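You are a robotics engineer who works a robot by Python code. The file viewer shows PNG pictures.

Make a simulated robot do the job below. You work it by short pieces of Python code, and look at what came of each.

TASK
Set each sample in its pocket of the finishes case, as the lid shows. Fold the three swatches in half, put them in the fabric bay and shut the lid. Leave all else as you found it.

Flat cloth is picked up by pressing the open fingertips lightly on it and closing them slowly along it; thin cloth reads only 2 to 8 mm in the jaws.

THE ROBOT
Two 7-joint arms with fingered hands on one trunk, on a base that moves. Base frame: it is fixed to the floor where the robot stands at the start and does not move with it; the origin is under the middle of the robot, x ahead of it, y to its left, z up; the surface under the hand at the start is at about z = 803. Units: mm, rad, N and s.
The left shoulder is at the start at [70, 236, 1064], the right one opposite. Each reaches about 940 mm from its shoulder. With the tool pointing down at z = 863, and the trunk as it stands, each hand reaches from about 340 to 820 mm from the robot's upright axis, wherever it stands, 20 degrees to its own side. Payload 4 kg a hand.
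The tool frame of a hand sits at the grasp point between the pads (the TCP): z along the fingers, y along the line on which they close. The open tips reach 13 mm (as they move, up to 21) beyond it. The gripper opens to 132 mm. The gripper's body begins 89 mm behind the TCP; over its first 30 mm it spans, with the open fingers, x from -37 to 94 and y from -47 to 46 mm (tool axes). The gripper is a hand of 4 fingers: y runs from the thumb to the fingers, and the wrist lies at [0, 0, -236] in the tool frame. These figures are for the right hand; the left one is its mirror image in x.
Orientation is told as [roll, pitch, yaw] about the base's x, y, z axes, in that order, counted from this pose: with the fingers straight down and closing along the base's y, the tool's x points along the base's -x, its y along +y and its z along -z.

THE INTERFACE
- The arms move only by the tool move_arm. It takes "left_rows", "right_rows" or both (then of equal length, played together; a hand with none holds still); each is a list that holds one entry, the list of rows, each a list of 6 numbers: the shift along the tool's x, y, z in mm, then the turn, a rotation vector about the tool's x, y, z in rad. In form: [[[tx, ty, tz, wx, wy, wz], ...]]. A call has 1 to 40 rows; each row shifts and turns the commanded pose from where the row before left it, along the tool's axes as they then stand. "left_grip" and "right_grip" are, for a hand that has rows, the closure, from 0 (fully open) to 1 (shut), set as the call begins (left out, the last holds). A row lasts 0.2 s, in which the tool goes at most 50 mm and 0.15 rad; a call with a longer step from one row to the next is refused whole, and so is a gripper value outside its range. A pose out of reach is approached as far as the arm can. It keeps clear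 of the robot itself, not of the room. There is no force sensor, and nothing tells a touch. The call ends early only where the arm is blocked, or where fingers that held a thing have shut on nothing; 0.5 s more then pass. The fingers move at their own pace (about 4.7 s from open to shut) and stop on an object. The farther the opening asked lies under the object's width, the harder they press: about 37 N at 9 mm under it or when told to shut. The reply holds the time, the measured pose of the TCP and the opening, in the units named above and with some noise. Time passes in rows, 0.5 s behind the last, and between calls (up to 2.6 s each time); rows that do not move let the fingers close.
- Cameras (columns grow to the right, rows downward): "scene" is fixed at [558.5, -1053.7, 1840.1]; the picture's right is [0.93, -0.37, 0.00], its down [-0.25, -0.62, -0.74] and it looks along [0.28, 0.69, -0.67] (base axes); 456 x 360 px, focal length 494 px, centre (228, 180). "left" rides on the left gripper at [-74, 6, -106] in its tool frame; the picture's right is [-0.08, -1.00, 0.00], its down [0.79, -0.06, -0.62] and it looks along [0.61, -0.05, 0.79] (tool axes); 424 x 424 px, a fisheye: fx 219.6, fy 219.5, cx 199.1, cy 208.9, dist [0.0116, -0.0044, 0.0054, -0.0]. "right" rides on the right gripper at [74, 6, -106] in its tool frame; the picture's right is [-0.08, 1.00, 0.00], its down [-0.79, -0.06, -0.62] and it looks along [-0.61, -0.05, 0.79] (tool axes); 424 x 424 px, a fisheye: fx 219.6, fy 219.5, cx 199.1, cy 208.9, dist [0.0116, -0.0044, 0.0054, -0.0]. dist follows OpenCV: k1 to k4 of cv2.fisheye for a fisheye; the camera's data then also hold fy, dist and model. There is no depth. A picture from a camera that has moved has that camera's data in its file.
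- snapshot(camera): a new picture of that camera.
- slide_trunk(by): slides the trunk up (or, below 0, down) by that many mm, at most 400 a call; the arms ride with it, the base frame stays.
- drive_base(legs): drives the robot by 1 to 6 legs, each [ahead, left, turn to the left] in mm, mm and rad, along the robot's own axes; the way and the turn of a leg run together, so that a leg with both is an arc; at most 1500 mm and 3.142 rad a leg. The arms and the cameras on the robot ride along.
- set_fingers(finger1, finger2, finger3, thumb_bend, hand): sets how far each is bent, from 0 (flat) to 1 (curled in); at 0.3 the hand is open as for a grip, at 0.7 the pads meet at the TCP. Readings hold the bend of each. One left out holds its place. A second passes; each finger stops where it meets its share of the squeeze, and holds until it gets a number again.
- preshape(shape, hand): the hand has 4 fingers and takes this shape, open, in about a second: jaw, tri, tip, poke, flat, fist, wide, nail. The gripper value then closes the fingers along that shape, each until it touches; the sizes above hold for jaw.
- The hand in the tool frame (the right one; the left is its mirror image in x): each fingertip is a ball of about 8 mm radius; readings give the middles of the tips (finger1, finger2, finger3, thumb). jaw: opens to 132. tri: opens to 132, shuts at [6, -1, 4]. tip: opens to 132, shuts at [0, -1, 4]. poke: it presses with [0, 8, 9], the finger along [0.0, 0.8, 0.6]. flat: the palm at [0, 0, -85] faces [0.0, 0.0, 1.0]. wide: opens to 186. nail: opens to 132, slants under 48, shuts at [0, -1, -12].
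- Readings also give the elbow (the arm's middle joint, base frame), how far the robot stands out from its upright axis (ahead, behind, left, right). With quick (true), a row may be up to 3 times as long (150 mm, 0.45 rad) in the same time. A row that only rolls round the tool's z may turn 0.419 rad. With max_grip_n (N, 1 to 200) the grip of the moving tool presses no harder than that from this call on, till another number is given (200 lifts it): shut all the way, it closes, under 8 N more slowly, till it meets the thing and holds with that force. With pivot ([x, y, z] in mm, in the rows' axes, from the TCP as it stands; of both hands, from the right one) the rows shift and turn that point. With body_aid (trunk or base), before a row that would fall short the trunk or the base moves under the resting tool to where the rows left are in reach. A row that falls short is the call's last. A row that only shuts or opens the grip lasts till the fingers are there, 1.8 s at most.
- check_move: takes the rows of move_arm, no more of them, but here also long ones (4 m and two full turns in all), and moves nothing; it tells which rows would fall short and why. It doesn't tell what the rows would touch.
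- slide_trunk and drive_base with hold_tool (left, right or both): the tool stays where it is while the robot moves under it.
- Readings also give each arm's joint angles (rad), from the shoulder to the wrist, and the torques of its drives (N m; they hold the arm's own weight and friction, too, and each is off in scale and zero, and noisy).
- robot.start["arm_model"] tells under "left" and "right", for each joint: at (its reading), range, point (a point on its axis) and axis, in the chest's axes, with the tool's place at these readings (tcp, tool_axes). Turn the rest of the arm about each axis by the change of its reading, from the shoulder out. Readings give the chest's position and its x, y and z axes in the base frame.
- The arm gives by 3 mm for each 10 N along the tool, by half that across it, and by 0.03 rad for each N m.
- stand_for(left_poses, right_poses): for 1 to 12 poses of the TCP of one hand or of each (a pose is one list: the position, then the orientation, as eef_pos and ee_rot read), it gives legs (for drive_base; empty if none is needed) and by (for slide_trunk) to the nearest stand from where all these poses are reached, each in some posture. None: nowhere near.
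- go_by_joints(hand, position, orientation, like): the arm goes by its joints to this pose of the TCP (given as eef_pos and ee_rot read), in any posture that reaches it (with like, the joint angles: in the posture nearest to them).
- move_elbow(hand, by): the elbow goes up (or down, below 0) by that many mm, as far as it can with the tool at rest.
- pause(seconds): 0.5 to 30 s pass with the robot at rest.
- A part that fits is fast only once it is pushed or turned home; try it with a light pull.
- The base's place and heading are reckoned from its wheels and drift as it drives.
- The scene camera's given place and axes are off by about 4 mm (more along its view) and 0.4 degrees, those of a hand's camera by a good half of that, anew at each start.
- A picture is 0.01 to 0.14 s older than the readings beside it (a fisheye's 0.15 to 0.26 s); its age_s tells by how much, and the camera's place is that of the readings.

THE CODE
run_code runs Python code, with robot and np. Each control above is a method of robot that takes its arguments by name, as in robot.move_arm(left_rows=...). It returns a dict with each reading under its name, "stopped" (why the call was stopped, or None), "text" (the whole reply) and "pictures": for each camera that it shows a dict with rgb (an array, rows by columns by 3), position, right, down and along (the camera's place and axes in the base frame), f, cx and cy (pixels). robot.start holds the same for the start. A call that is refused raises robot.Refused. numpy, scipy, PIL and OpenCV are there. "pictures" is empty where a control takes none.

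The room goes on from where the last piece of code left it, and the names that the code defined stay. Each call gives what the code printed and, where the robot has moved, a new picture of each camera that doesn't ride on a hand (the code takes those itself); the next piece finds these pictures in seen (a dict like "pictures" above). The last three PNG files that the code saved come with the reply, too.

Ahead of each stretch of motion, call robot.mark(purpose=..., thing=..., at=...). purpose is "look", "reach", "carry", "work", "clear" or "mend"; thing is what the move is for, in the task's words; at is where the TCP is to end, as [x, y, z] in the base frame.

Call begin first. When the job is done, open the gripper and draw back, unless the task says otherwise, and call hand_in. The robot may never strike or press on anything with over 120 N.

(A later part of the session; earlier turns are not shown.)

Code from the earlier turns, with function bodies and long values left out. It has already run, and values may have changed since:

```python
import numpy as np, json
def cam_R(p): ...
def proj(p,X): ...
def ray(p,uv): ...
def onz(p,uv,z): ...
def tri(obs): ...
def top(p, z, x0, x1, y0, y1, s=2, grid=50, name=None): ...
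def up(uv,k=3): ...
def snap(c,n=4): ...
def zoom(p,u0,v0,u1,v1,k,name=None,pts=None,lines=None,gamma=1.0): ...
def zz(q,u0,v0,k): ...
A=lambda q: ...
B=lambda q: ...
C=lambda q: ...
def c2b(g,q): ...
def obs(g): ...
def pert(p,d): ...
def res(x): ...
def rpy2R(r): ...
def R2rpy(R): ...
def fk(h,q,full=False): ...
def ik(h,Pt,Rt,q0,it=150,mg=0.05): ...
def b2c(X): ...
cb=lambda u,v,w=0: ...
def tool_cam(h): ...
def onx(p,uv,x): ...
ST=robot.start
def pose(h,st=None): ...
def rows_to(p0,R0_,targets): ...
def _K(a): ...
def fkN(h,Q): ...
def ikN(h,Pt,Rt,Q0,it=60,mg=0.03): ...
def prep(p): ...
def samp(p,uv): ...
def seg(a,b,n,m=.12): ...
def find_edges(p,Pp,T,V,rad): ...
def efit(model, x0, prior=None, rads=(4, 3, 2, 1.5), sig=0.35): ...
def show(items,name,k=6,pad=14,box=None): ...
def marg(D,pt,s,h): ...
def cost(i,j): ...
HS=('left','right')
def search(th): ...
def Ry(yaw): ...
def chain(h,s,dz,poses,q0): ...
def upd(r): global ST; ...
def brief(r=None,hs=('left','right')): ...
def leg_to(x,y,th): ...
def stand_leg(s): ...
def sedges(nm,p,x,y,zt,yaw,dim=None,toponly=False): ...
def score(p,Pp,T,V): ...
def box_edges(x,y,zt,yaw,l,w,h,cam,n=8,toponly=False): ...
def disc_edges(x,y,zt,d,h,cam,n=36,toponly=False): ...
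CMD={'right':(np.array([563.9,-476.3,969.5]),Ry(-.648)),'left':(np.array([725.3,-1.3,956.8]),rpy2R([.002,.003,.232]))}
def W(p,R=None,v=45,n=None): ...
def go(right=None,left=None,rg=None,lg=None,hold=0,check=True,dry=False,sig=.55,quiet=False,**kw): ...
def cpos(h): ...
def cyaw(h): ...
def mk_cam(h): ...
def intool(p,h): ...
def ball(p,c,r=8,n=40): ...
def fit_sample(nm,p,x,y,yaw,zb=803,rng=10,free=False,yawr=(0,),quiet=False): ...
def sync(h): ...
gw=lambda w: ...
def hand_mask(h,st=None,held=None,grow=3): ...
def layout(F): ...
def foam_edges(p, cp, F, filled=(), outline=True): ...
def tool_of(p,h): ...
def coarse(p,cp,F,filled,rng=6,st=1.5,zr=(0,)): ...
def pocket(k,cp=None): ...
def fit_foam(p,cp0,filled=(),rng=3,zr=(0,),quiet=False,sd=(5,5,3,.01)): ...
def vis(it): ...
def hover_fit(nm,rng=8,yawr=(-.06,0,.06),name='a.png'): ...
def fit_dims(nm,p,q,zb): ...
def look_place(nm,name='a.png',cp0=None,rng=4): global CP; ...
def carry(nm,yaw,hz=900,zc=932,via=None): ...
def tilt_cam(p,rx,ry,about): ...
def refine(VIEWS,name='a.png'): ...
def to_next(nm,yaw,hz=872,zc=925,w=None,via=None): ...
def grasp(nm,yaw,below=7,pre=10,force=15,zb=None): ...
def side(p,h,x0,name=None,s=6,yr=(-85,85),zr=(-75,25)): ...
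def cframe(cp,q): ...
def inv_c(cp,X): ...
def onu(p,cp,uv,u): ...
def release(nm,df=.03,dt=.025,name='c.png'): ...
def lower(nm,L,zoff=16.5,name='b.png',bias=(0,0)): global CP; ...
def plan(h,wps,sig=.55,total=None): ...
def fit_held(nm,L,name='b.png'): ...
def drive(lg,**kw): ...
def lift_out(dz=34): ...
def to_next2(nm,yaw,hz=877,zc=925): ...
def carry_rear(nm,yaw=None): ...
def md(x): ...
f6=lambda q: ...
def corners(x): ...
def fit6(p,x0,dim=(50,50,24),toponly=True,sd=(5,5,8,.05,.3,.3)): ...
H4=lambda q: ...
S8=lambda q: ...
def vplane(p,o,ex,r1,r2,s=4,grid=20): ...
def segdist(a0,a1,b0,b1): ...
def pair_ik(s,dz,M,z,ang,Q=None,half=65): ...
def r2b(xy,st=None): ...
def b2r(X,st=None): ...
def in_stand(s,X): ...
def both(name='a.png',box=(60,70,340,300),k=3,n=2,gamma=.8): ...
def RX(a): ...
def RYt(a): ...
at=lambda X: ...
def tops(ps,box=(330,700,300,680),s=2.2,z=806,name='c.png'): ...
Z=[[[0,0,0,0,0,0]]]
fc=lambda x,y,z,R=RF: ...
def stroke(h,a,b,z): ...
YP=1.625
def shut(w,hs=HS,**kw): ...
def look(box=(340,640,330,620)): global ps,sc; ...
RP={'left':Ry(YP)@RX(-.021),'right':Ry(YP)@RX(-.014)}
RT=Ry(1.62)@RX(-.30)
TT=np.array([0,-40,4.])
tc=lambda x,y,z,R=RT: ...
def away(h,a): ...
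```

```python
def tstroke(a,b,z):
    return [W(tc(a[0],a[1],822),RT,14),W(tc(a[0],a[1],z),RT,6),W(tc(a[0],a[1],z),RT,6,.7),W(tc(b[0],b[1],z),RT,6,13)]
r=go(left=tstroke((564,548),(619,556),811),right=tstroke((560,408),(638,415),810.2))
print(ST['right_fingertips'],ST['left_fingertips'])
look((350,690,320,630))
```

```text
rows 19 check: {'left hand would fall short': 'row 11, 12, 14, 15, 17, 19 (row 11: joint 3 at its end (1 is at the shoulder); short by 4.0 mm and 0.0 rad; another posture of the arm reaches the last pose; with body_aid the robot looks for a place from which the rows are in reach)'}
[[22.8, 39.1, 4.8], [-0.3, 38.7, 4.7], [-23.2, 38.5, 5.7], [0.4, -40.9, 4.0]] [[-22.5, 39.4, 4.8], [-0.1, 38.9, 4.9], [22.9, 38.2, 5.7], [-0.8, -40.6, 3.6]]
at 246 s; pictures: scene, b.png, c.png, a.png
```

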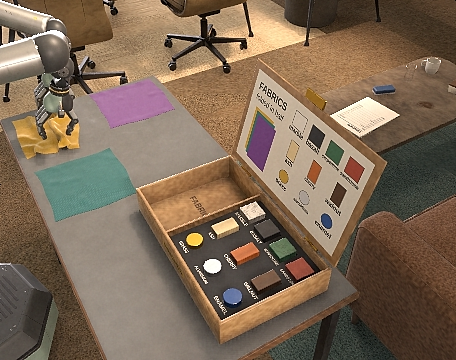

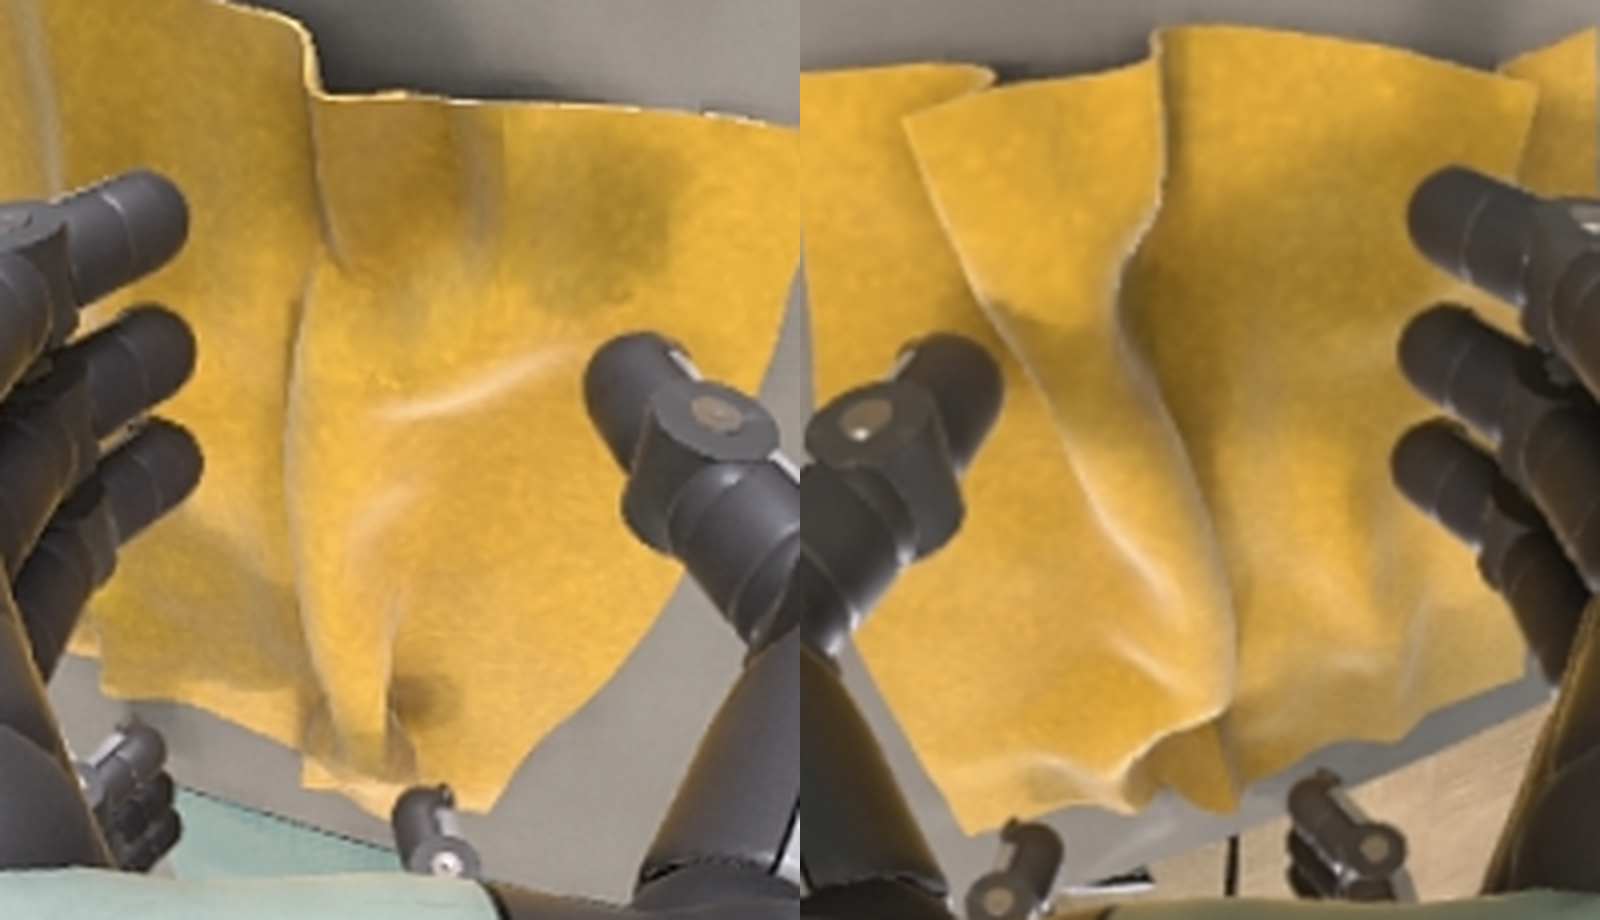

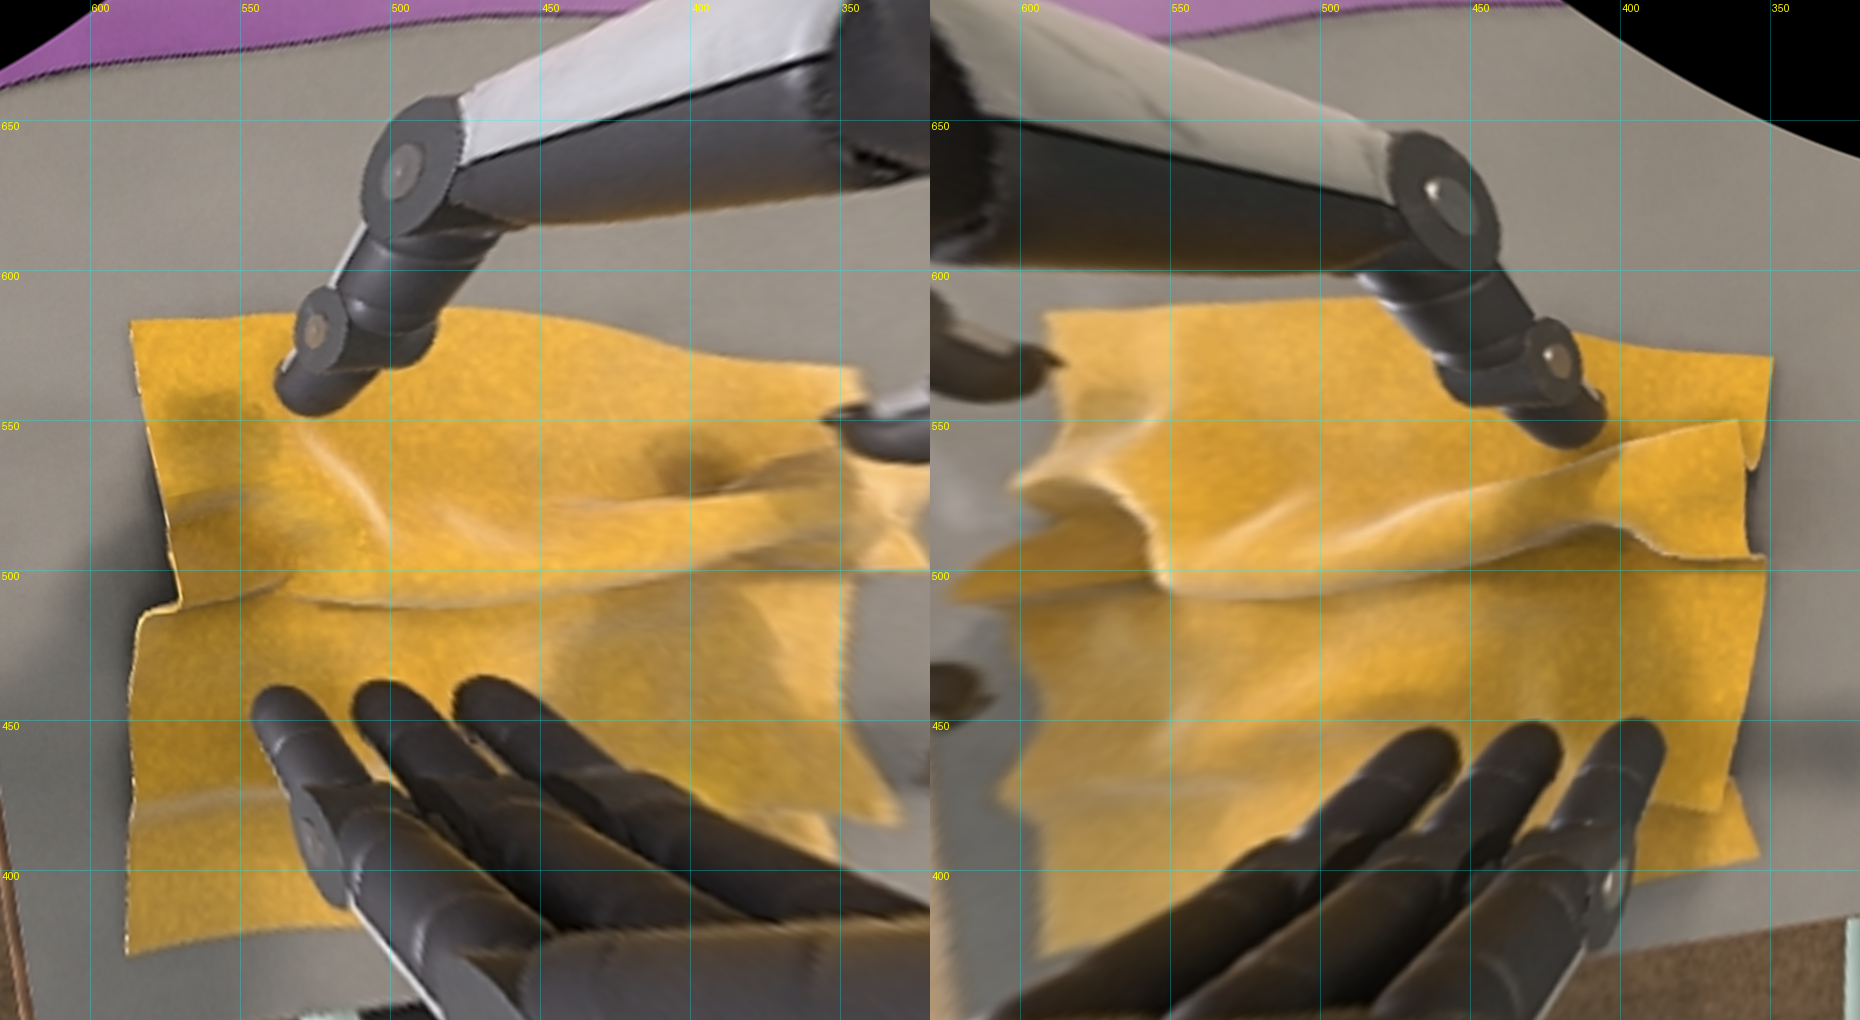

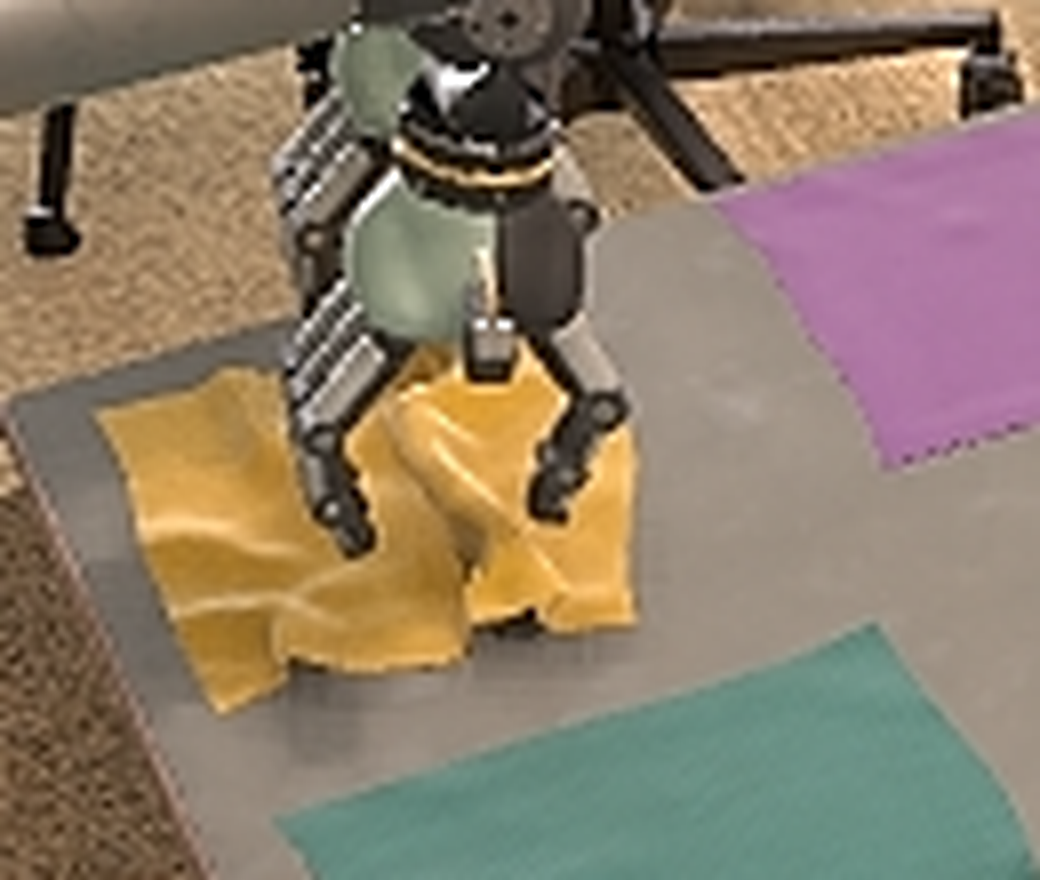

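```python
def tstroke(a,b,z,r0=.3,r1=.3,yaw=1.62):
    A=Ry(yaw)@RX(-r0); B=Ry(yaw)@RX(-r1)
    return [W(tc(a[0],a[1],822,A),A,14),W(tc(a[0],a[1],z,A),A,6),W(tc(a[0],a[1],z,A),A,6,.7),W(tc(b[0],b[1],z,B),B,6,13)]
r=None
for r1 in (.14,.10,.07):
    r=go(left=tstroke((564,553),(618,562),811,.22,r1),right=tstroke((560,408),(638,415),810.2,.3,.24))
    if r: break
print(r1,ST['right_fingertips'],ST['left_fingertips'])
look((350,690,320,630))
```

```text
right rows 19 at [596.  414.4 828.2] rot [0.23, -0.007, 1.616] err [-4.1  1.3  4.6] [ 0.007 -0.01  -0.004] w 63.2 bend [0.51, 0.51, 0.51, 0.5] t 250.5
left rows 19 at [577.1 561.1 824.5] rot [0.131, 0.004, 1.619] err [-1.9  1.   4. ] [-0.004 -0.009 -0.001] w 63.6 bend [0.51, 0.51, 0.51, 0.5] t 250.5
0.14 [[22.8, 39.1, 4.8], [-0.3, 38.7, 4.7], [-23.2, 38.5, 5.7], [0.3, -40.0, 2.8]] [[-22.5, 39.4, 4.8], [-0.1, 38.9, 4.9], [22.9, 38.2, 5.7], [-0.1, -40.0, 3.1]]
at 250 s; pictures: scene, b.png, c.png, a.png
```

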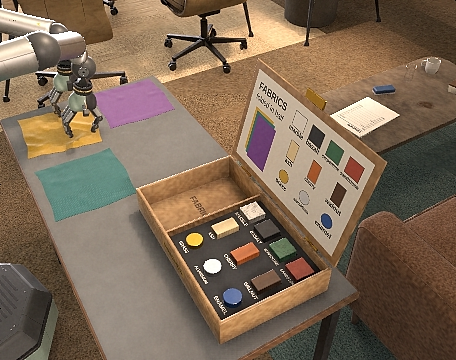

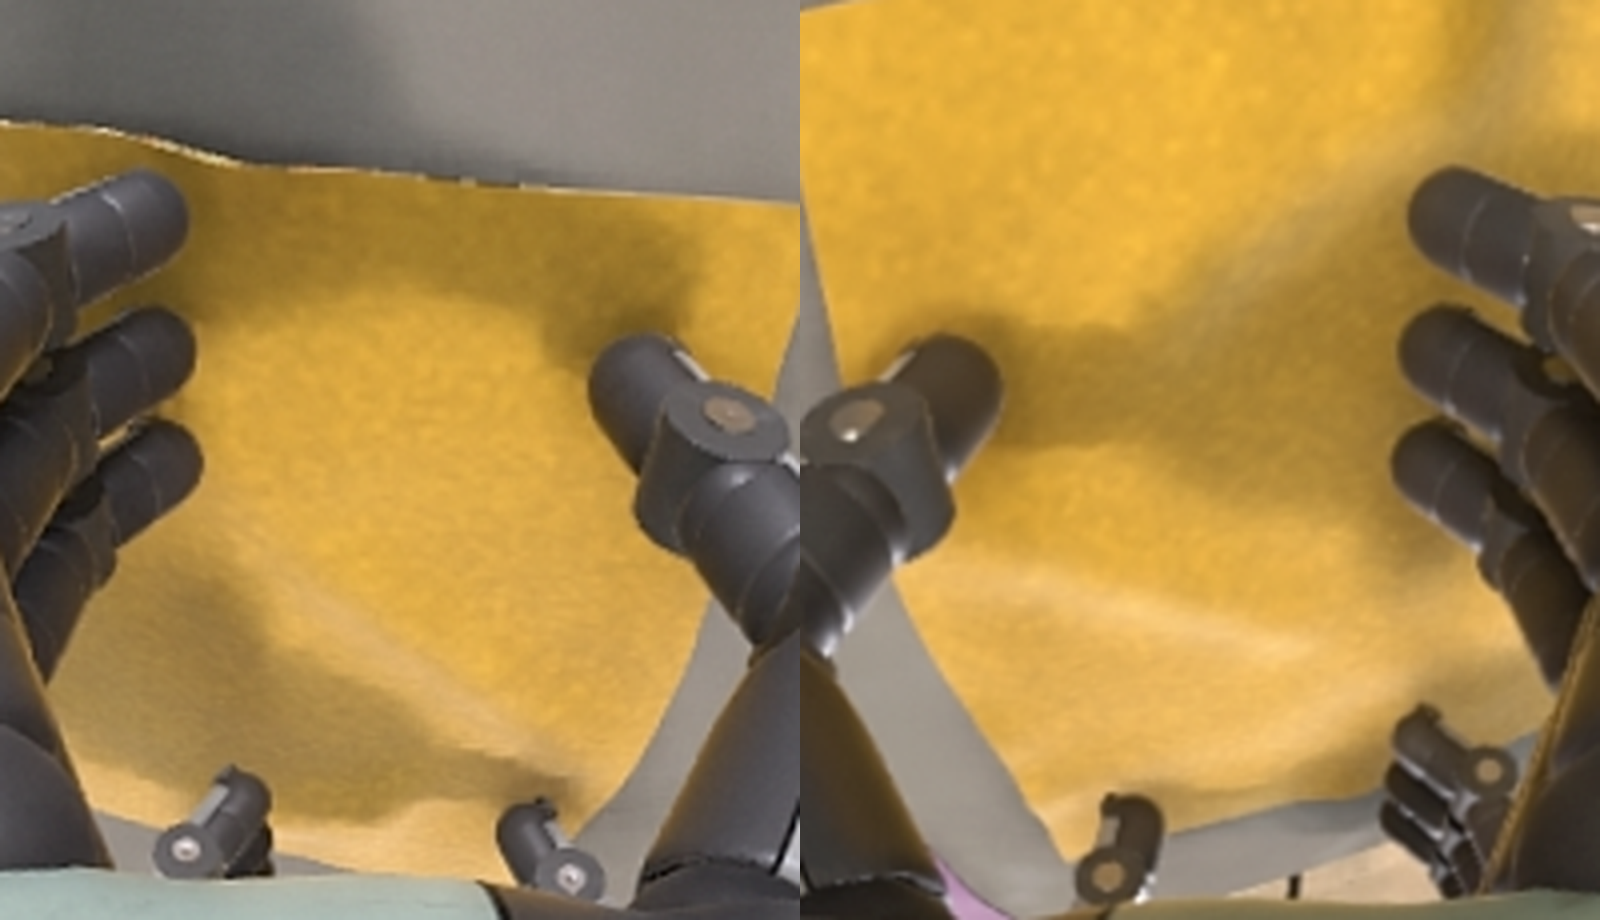

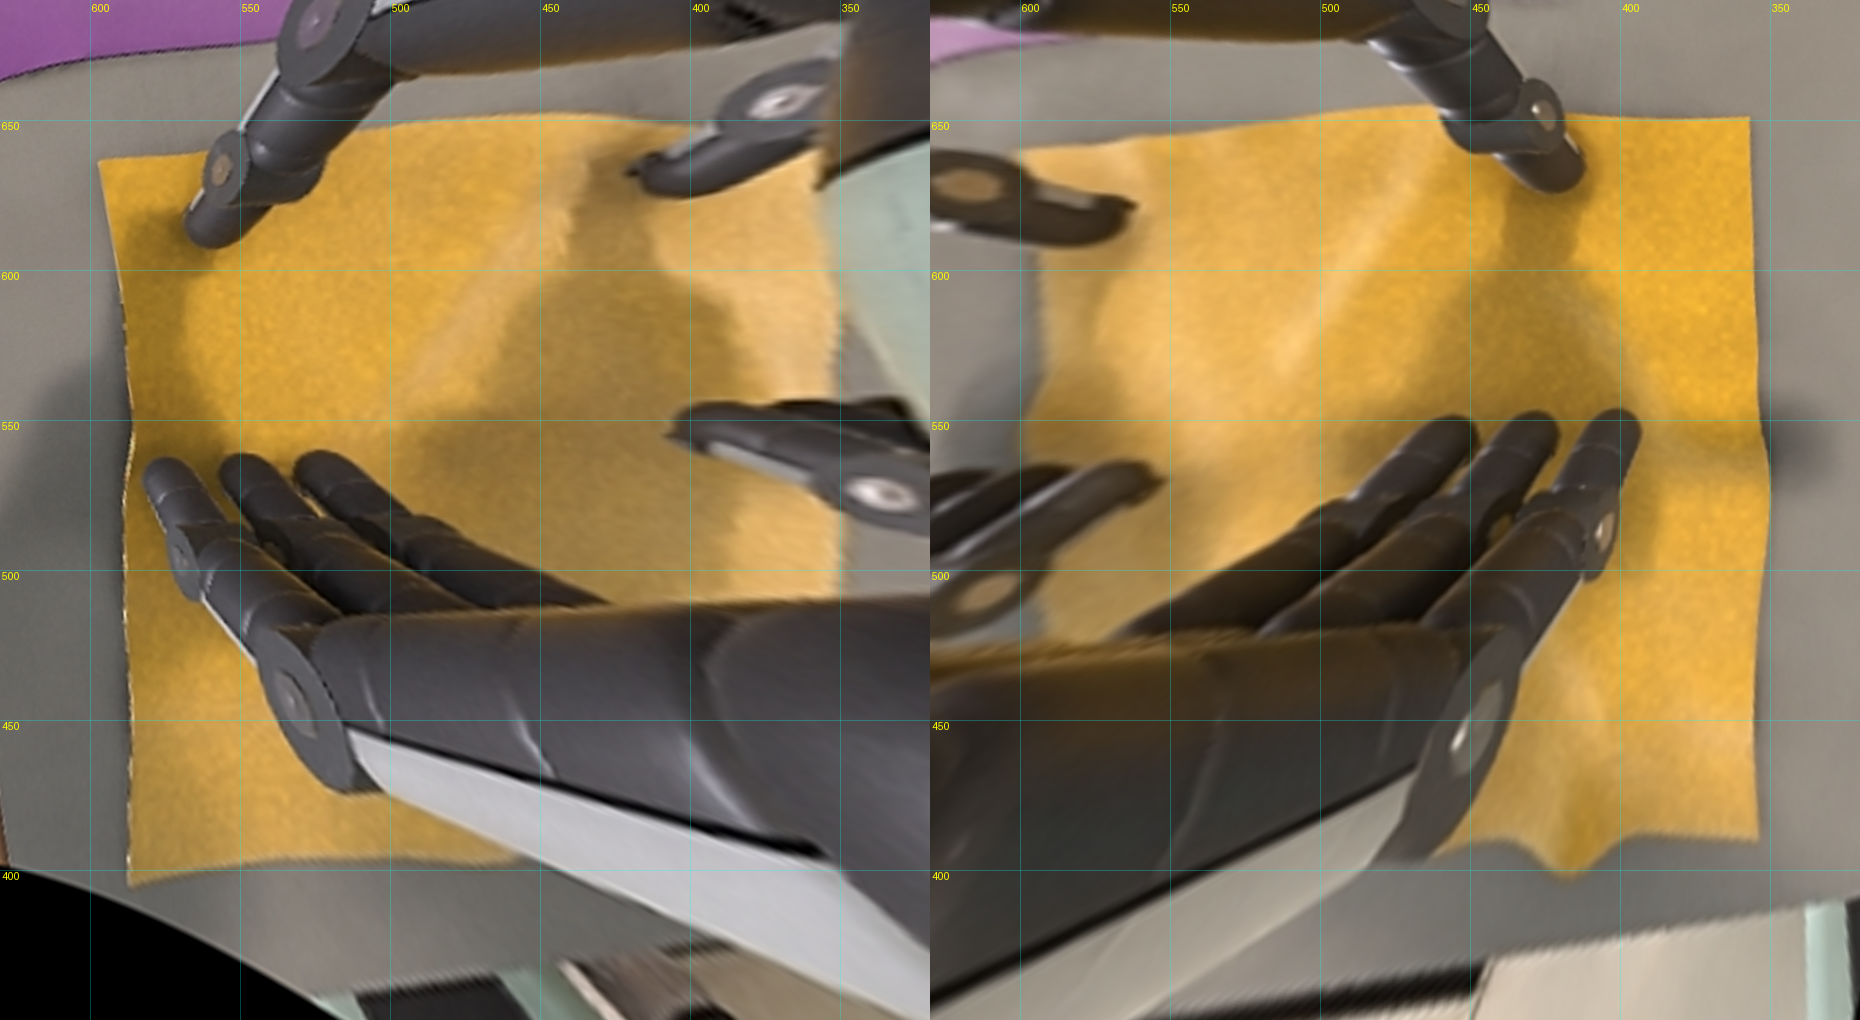

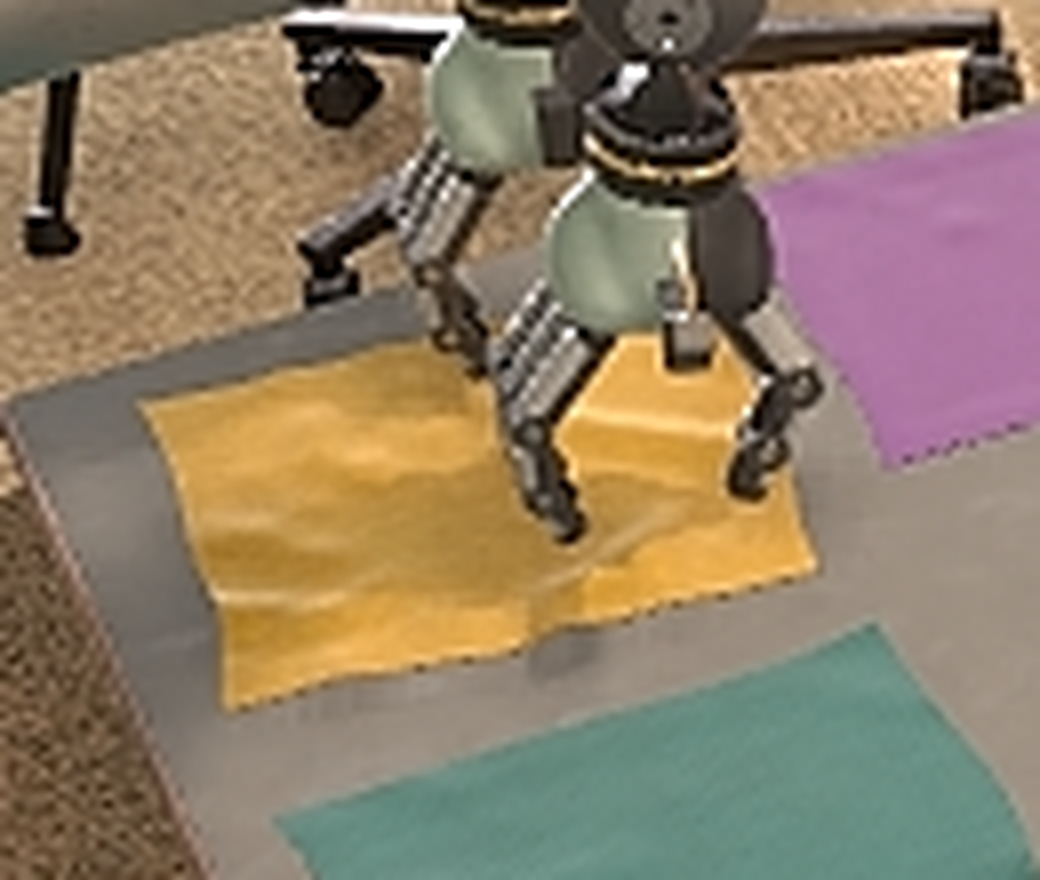

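```python
RF=Ry(1.625)@RX(.10); FT=np.array([0,29,5.])
fc=lambda x,y,z,R=RF: np.array([x,y,z])-R@FT
robot.mark(purpose='reach',thing='yellow swatch',at=fc(499,393,811).tolist())
r=go(left=[W(CMD['left'][0]+[0,0,22],None,20),W(fc(488.5,540,836),RF,30)],right=[W(CMD['right'][0]+[0,0,22],None,20),W(fc(499.5,393,836),RF,30)],lg=gw(42),rg=gw(42),hold=1)
print(ST['right_fingertips'],ST['left_fingertips'])
def tipsW(h):
    p,R=pose(h); return np.round(p+np.array(ST[h+'_fingertips'])@R.T,1)
for h in HS: print(h,tipsW(h).tolist())
look((370,680,330,620))
```

```text
right rows 6 at [527.3 394.2 843. ] rot [-0.101, -0.003, 1.623] err [-0.5 -0.3 -0.9] [ 0.003 -0.001 -0.002] w 41.6 bend [0.58, 0.58, 0.58, 0.58] t 252.8
left rows 6 at [515.8 542.8 842.3] rot [-0.092, 0.004, 1.627] err [-1.   1.3 -1.6] [-0.004  0.008  0.002] w 42.4 bend [0.58, 0.58, 0.58, 0.57] t 252.8
[[22.9, 28.6, 4.8], [0.0, 28.0, 4.9], [-23.0, 29.2, 4.3], [-0.4, -30.2, 3.3]] [[-23.2, 28.7, 5.5], [-0.1, 27.4, 4.8], [22.8, 28.9, 5.0], [-0.2, -30.4, 2.5]]
left [[486.5, 564.4, 834.1], [489.0, 541.4, 835.0], [488.8, 518.4, 834.8], [546.2, 544.7, 842.6]]
right [[500.6, 369.9, 835.3], [500.0, 392.8, 835.3], [497.5, 415.7, 835.8], [557.6, 396.2, 842.8]]
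at 253 s; pictures: scene, b.png, c.png, a.png
```

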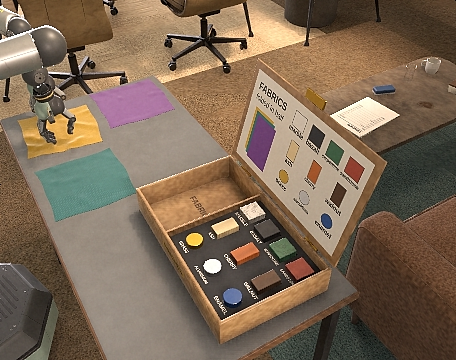

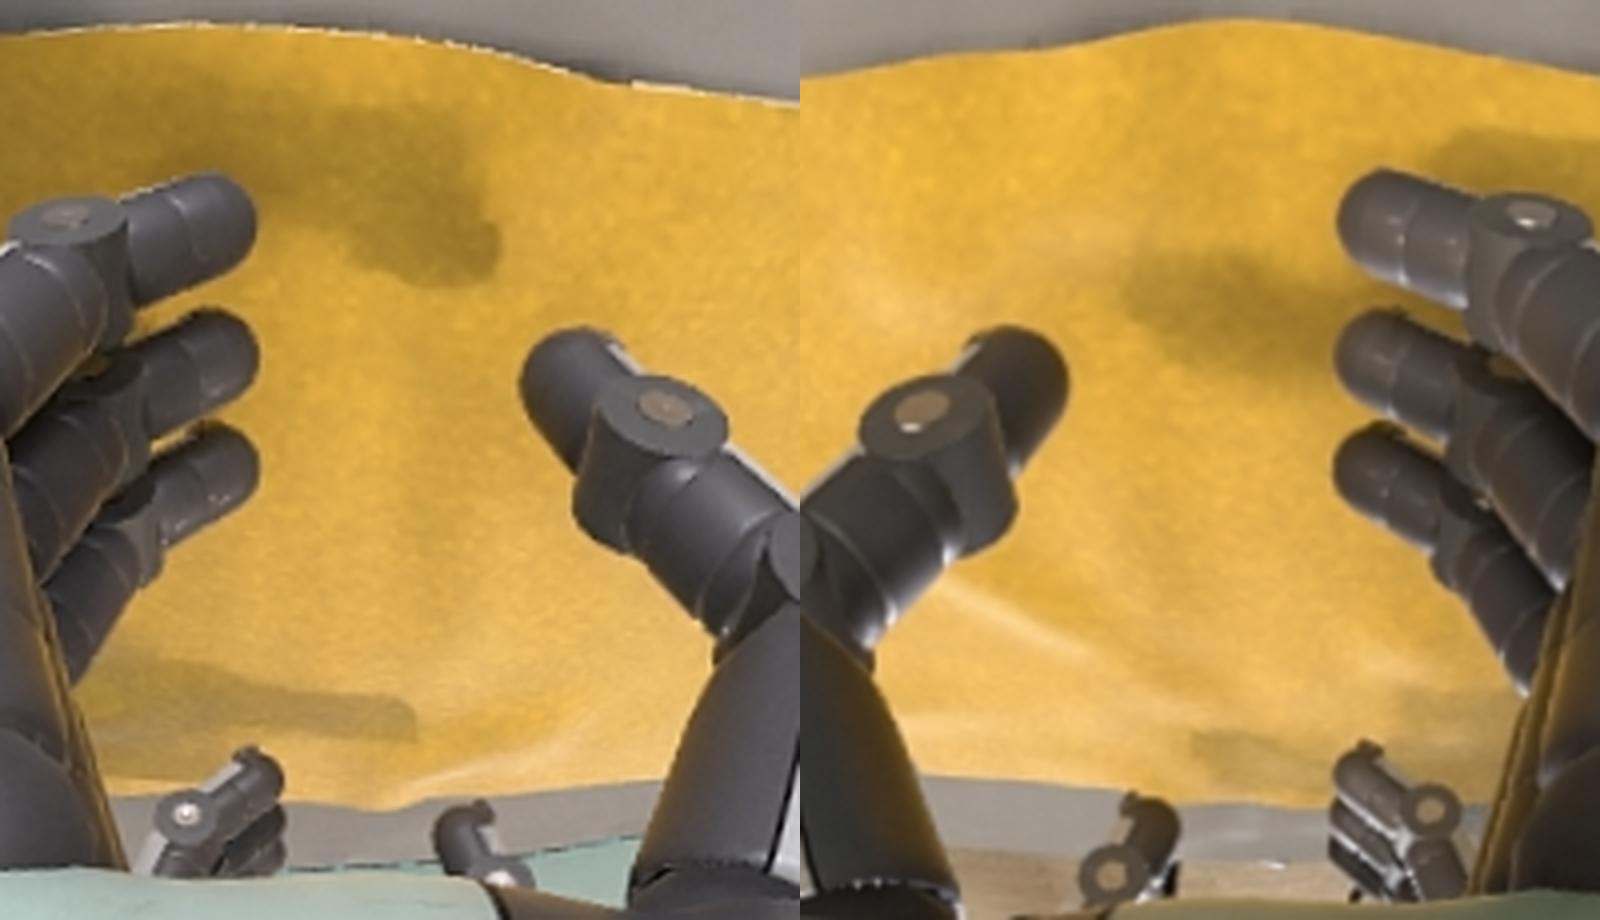

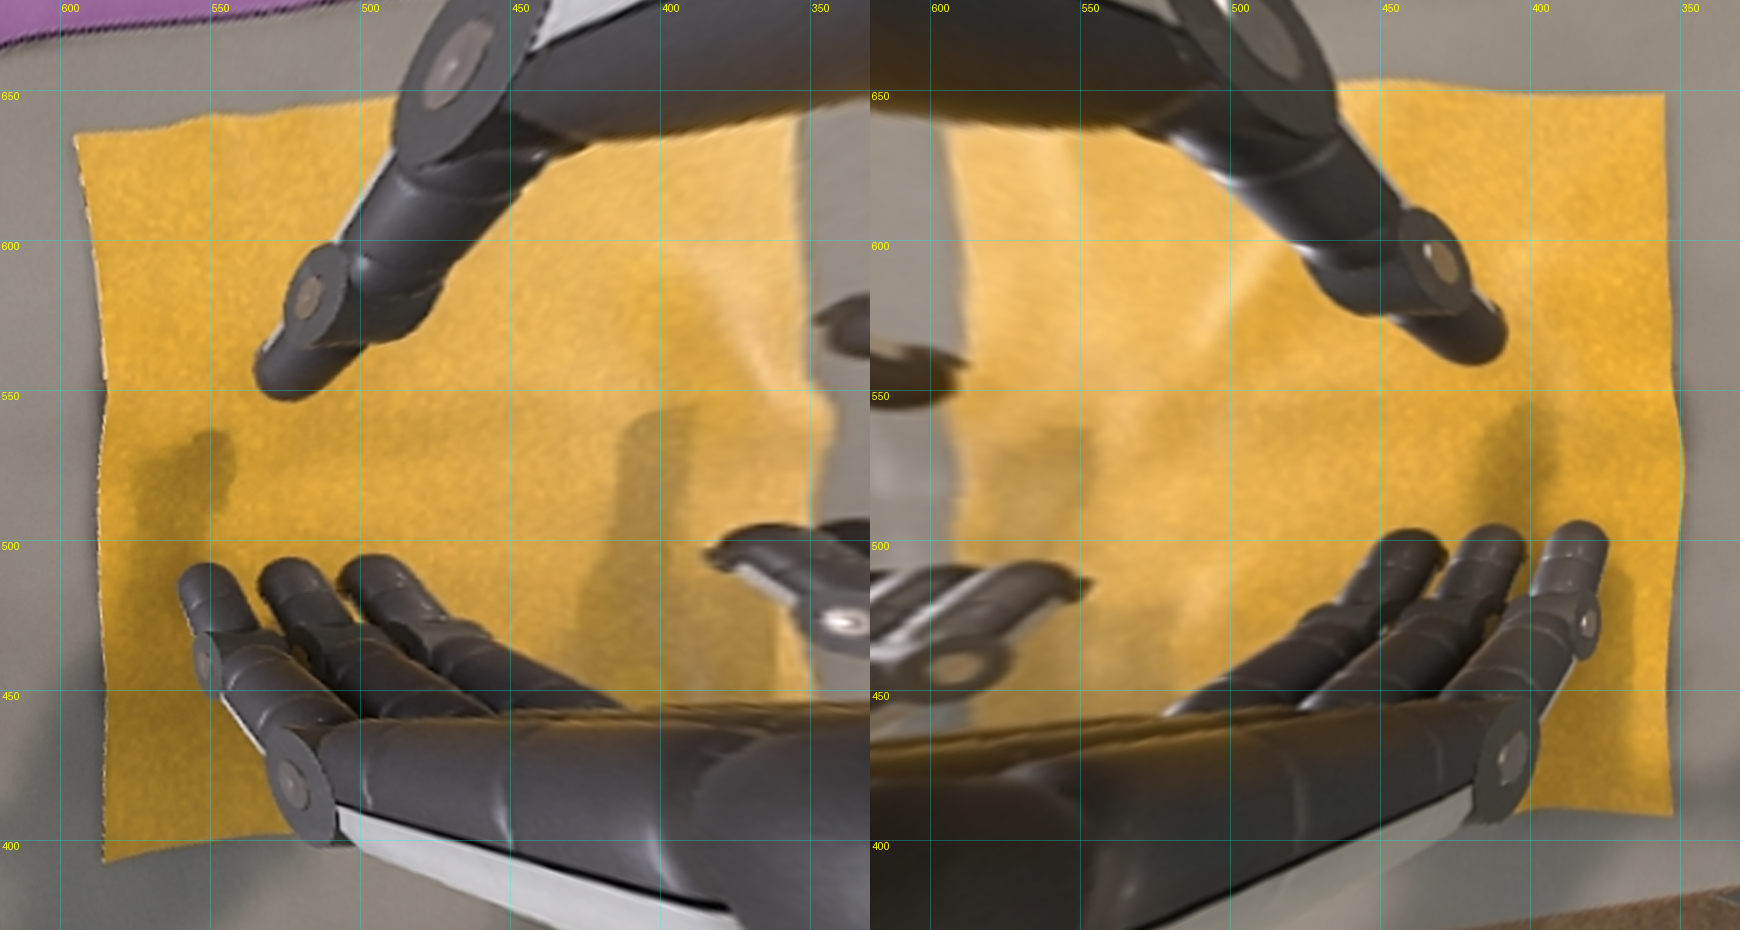

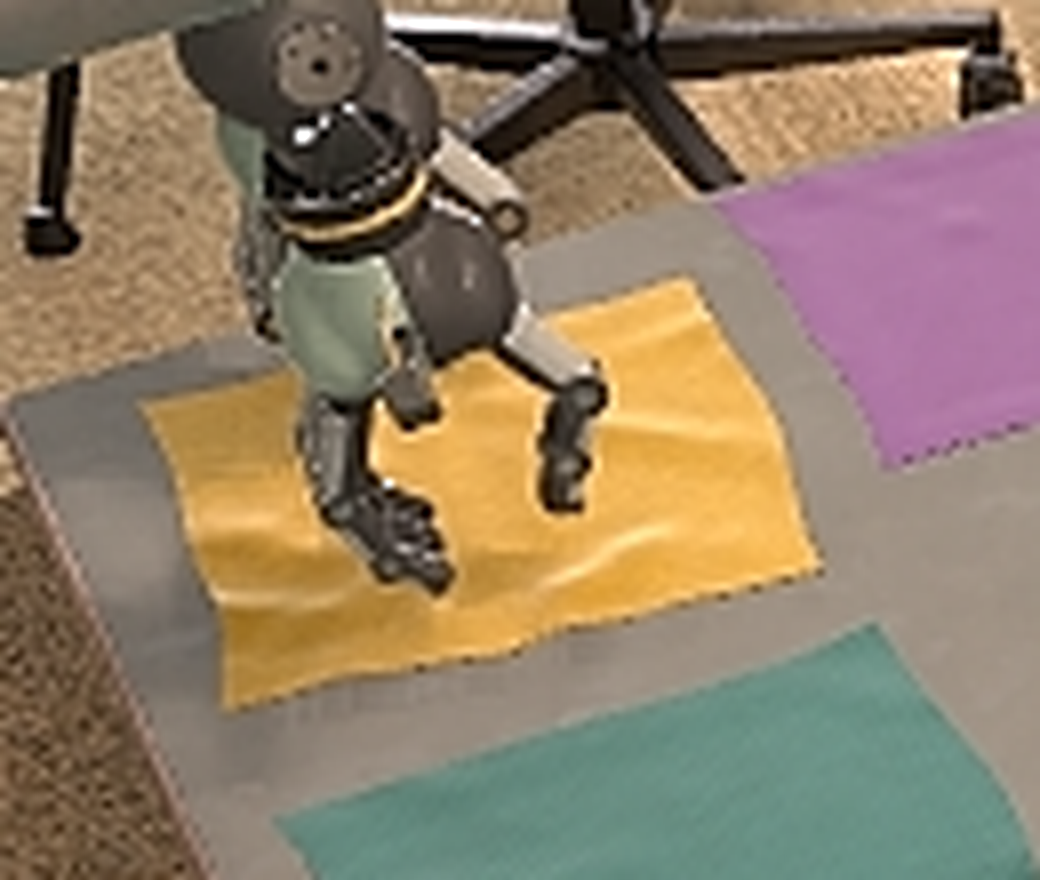

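```python
RF=Ry(1.625)@RX(.035)
fc=lambda x,y,z,R=None: np.array([x,y,z])-(RF if R is None else R)@FT
A={'left':np.array([490.,539.5,811.2]),'right':np.array([498.5,393,810.3])}
dv=np.array([np.cos(.04),np.sin(.04),0])
def push(h,d): 
    a=A[h]; return [W(fc(a[0],a[1],821),RF,14),W(fc(*a),RF,6),W(fc(*a),RF,6,.7),W(fc(*(a+d*dv)),RF,5)]
robot.mark(purpose='work',thing='yellow swatch',at=fc(*(A['right']+32*dv)).tolist())
r=go(left=push('left',14),right=push('right',14))
for h in HS: print(h,tipsW(h).tolist())
look((370,680,330,620))
```

```text
right rows 8 at [535.4 395.6 819.7] rot [-0.019, -0.002, 1.627] err [-5.9  0.5  3.4] [0.001 0.016 0.002] w 43.6 bend [0.55, 0.56, 0.55, 0.59] t 254.8
left rows 8 at [527.6 542.6 820.8] rot [-0.012, -0.002, 1.627] err [-5.2  1.   3.6] [0.001 0.023 0.002] w 44.4 bend [0.53, 0.57, 0.55, 0.57] t 254.8
left [[490.6, 563.8, 815.1], [498.0, 540.9, 815.1], [497.3, 518.0, 814.1], [558.0, 544.5, 818.7]]
right [[502.6, 371.3, 813.4], [503.1, 394.2, 814.0], [501.3, 416.5, 814.1], [561.1, 396.8, 817.7]]
at 255 s; pictures: scene, b.png, c.png, a.png
```

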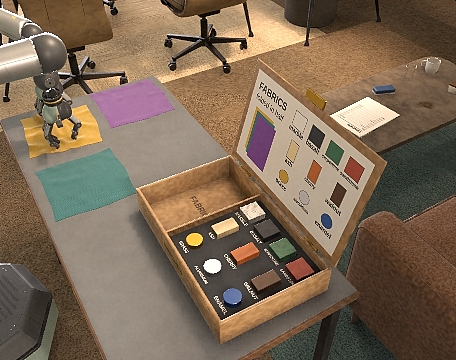

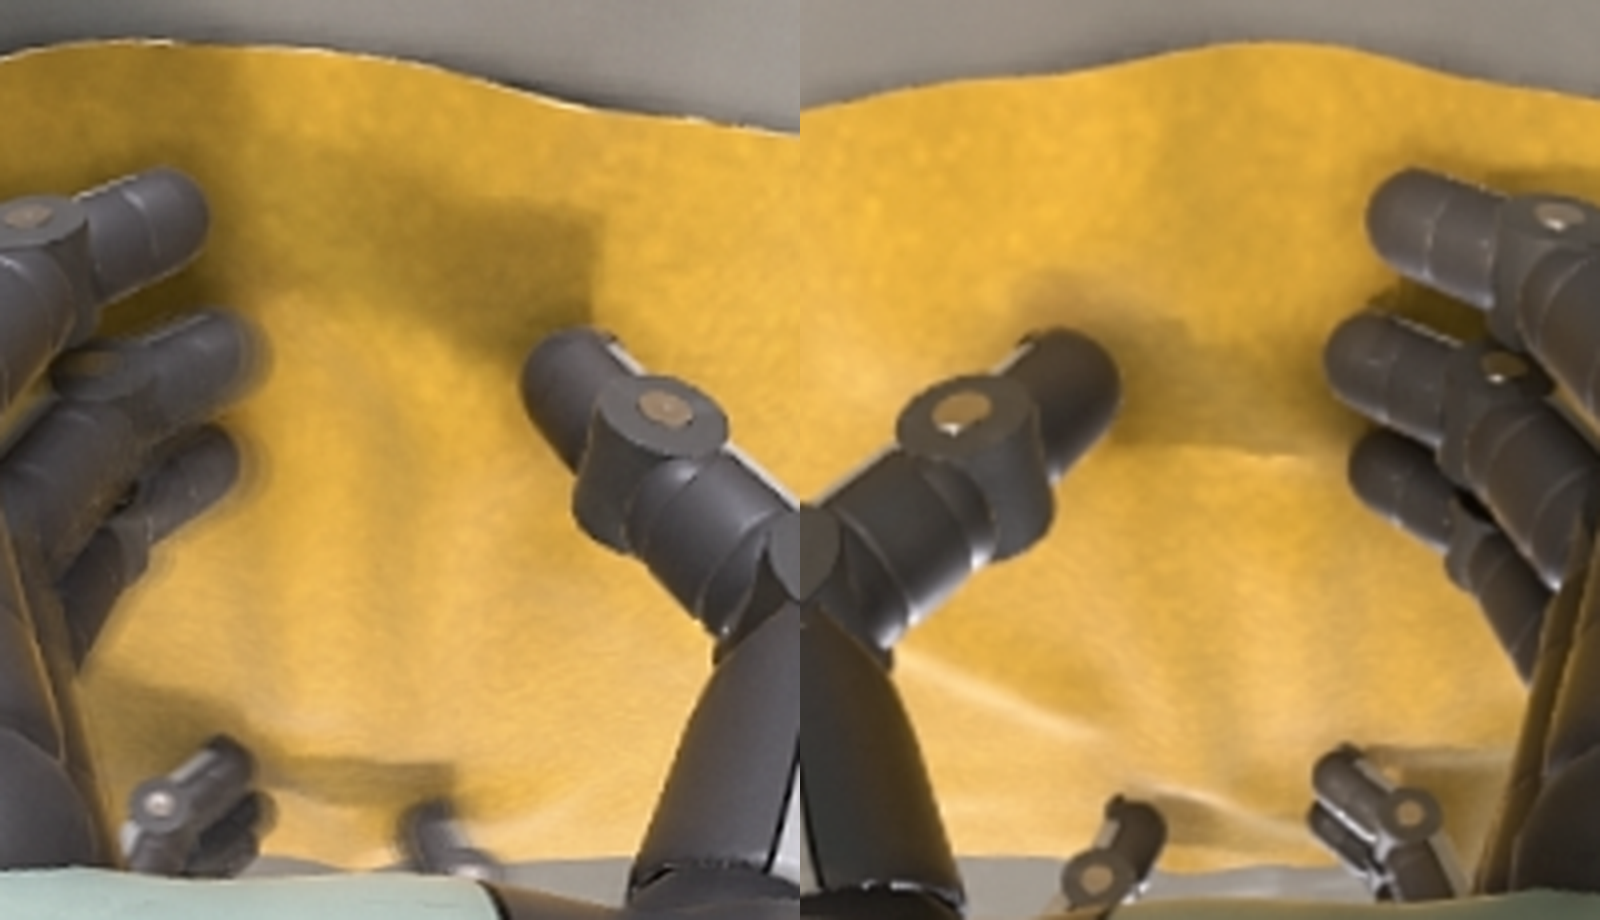

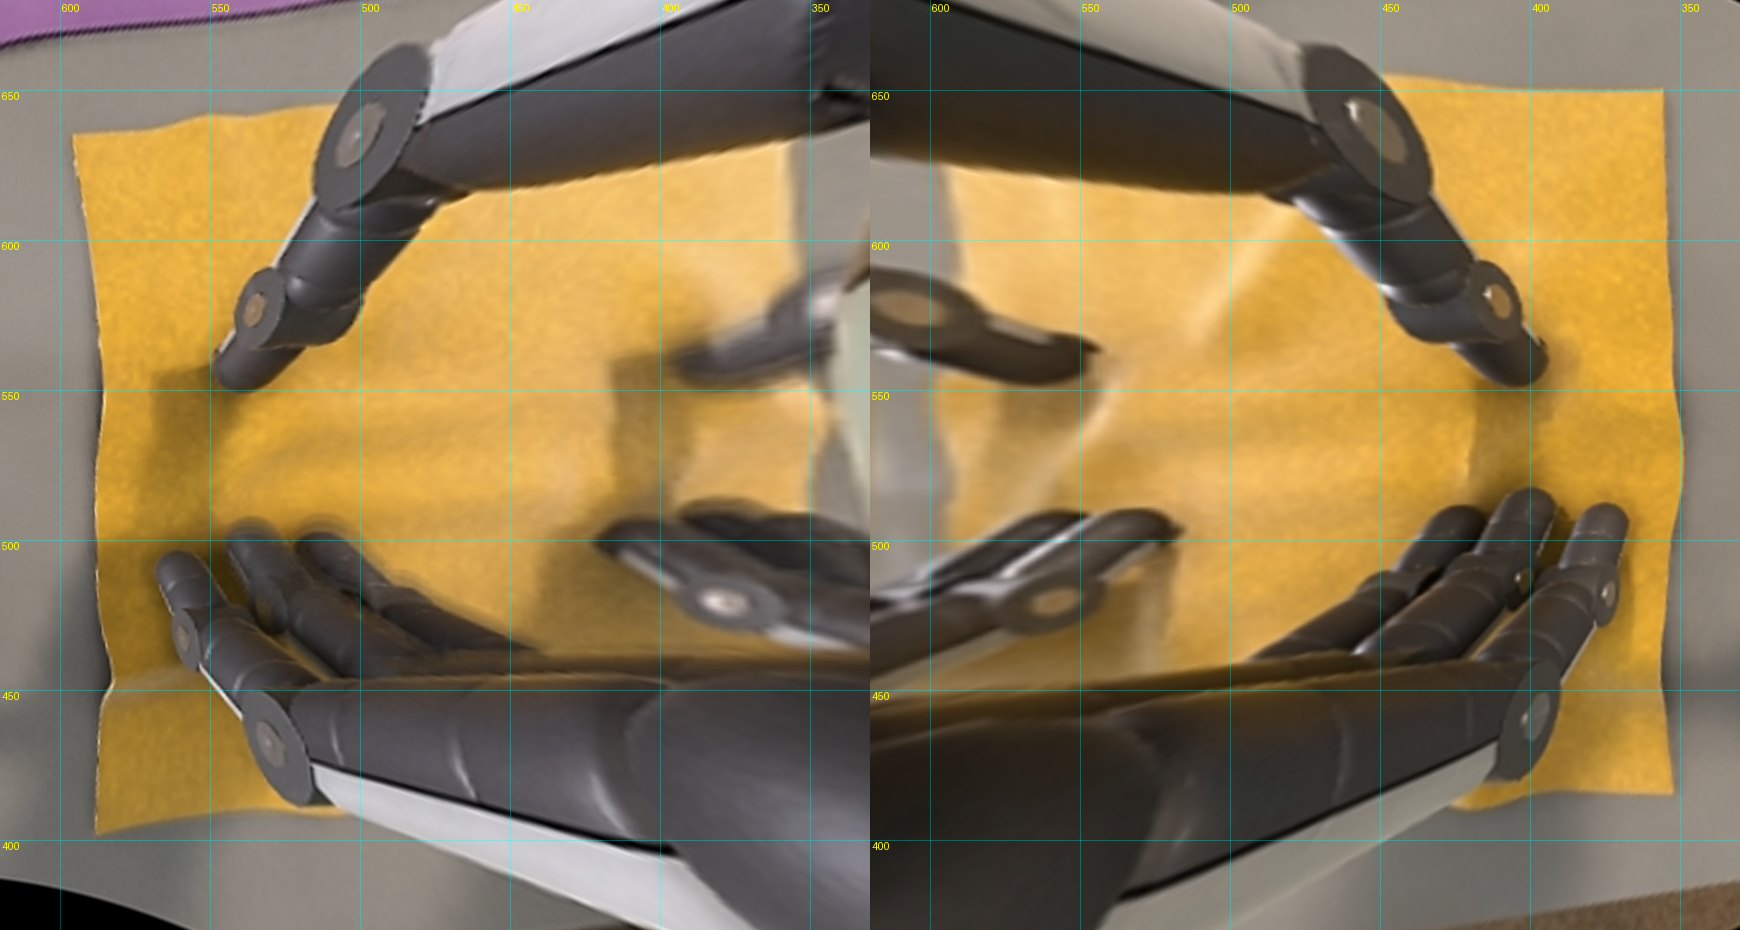

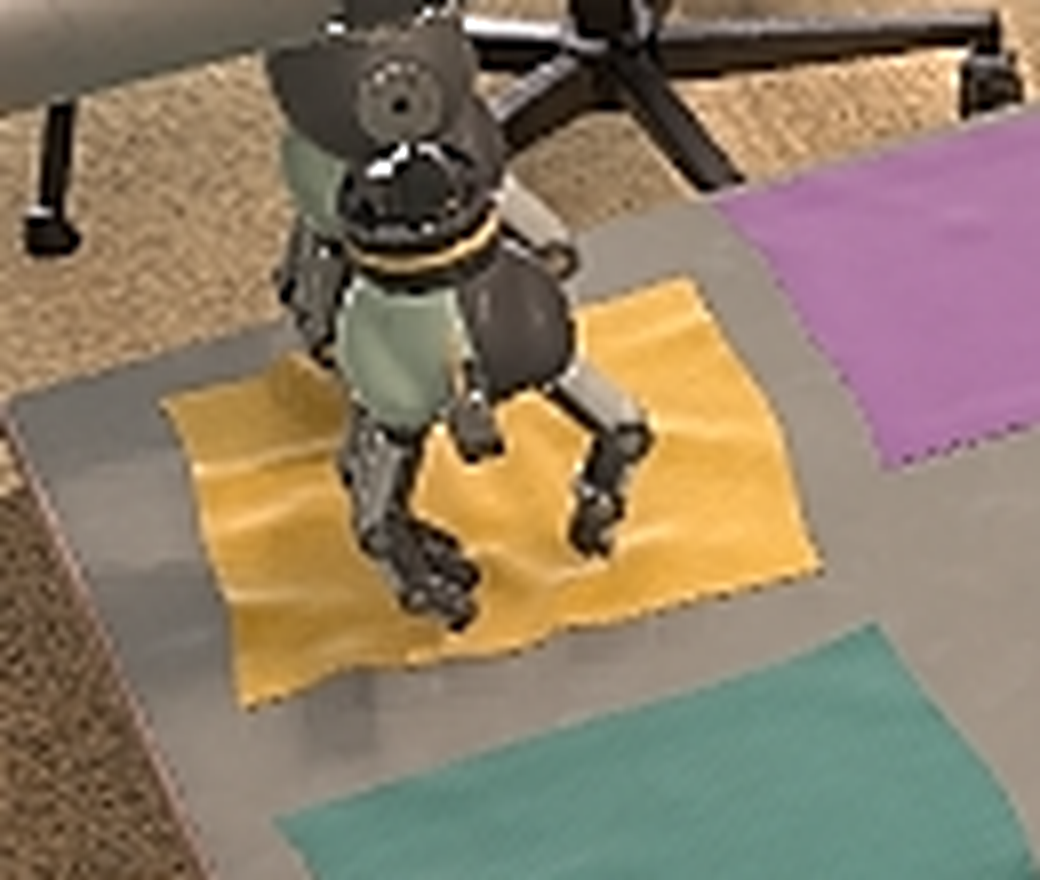

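```python
RF=Ry(1.625)@RX(.20)
A={'left':np.array([555.,542,811.4]),'right':np.array([562.,395.5,810.4])}
def pull(h,d):
    a=A[h]; return [W(CMD[h][0]+[-4,0,22],None,18),W(fc(a[0],a[1],834),RF,30),W(fc(a[0],a[1],821),RF,12),W(fc(*a),RF,5),W(fc(*a),RF,6,.8),W(fc(*(a-d*dv)),RF,5)]
robot.mark(purpose='work',thing='yellow swatch',at=fc(*(A['right']-32*dv)).tolist())
r=go(left=pull('left',19),right=pull('right',19))
for h in HS: print(h,tipsW(h).tolist())
look((370,680,330,620))
```

```text
right rows 13 at [574.  396.5 823.4] rot [-0.201, -0.001, 1.62] err [3.6 0.3 2.3] [ 0.001 -0.001 -0.005] w 41.2 bend [0.58, 0.58, 0.58, 0.57] t 258.3
left rows 13 at [567.5 543.7 824.9] rot [-0.203, 0.0, 1.628] err [4.1 1.  2.8] [ 0.    -0.003  0.003] w 40.8 bend [0.59, 0.59, 0.58, 0.57] t 258.3
left [[540.7, 565.2, 814.1], [542.6, 542.1, 815.3], [542.9, 519.0, 814.8], [597.7, 545.6, 828.6]]
right [[549.8, 372.0, 813.2], [549.0, 396.0, 813.1], [546.1, 418.0, 813.3], [605.7, 397.8, 826.1]]
at 259 s; pictures: scene, b.png, c.png, a.png
```

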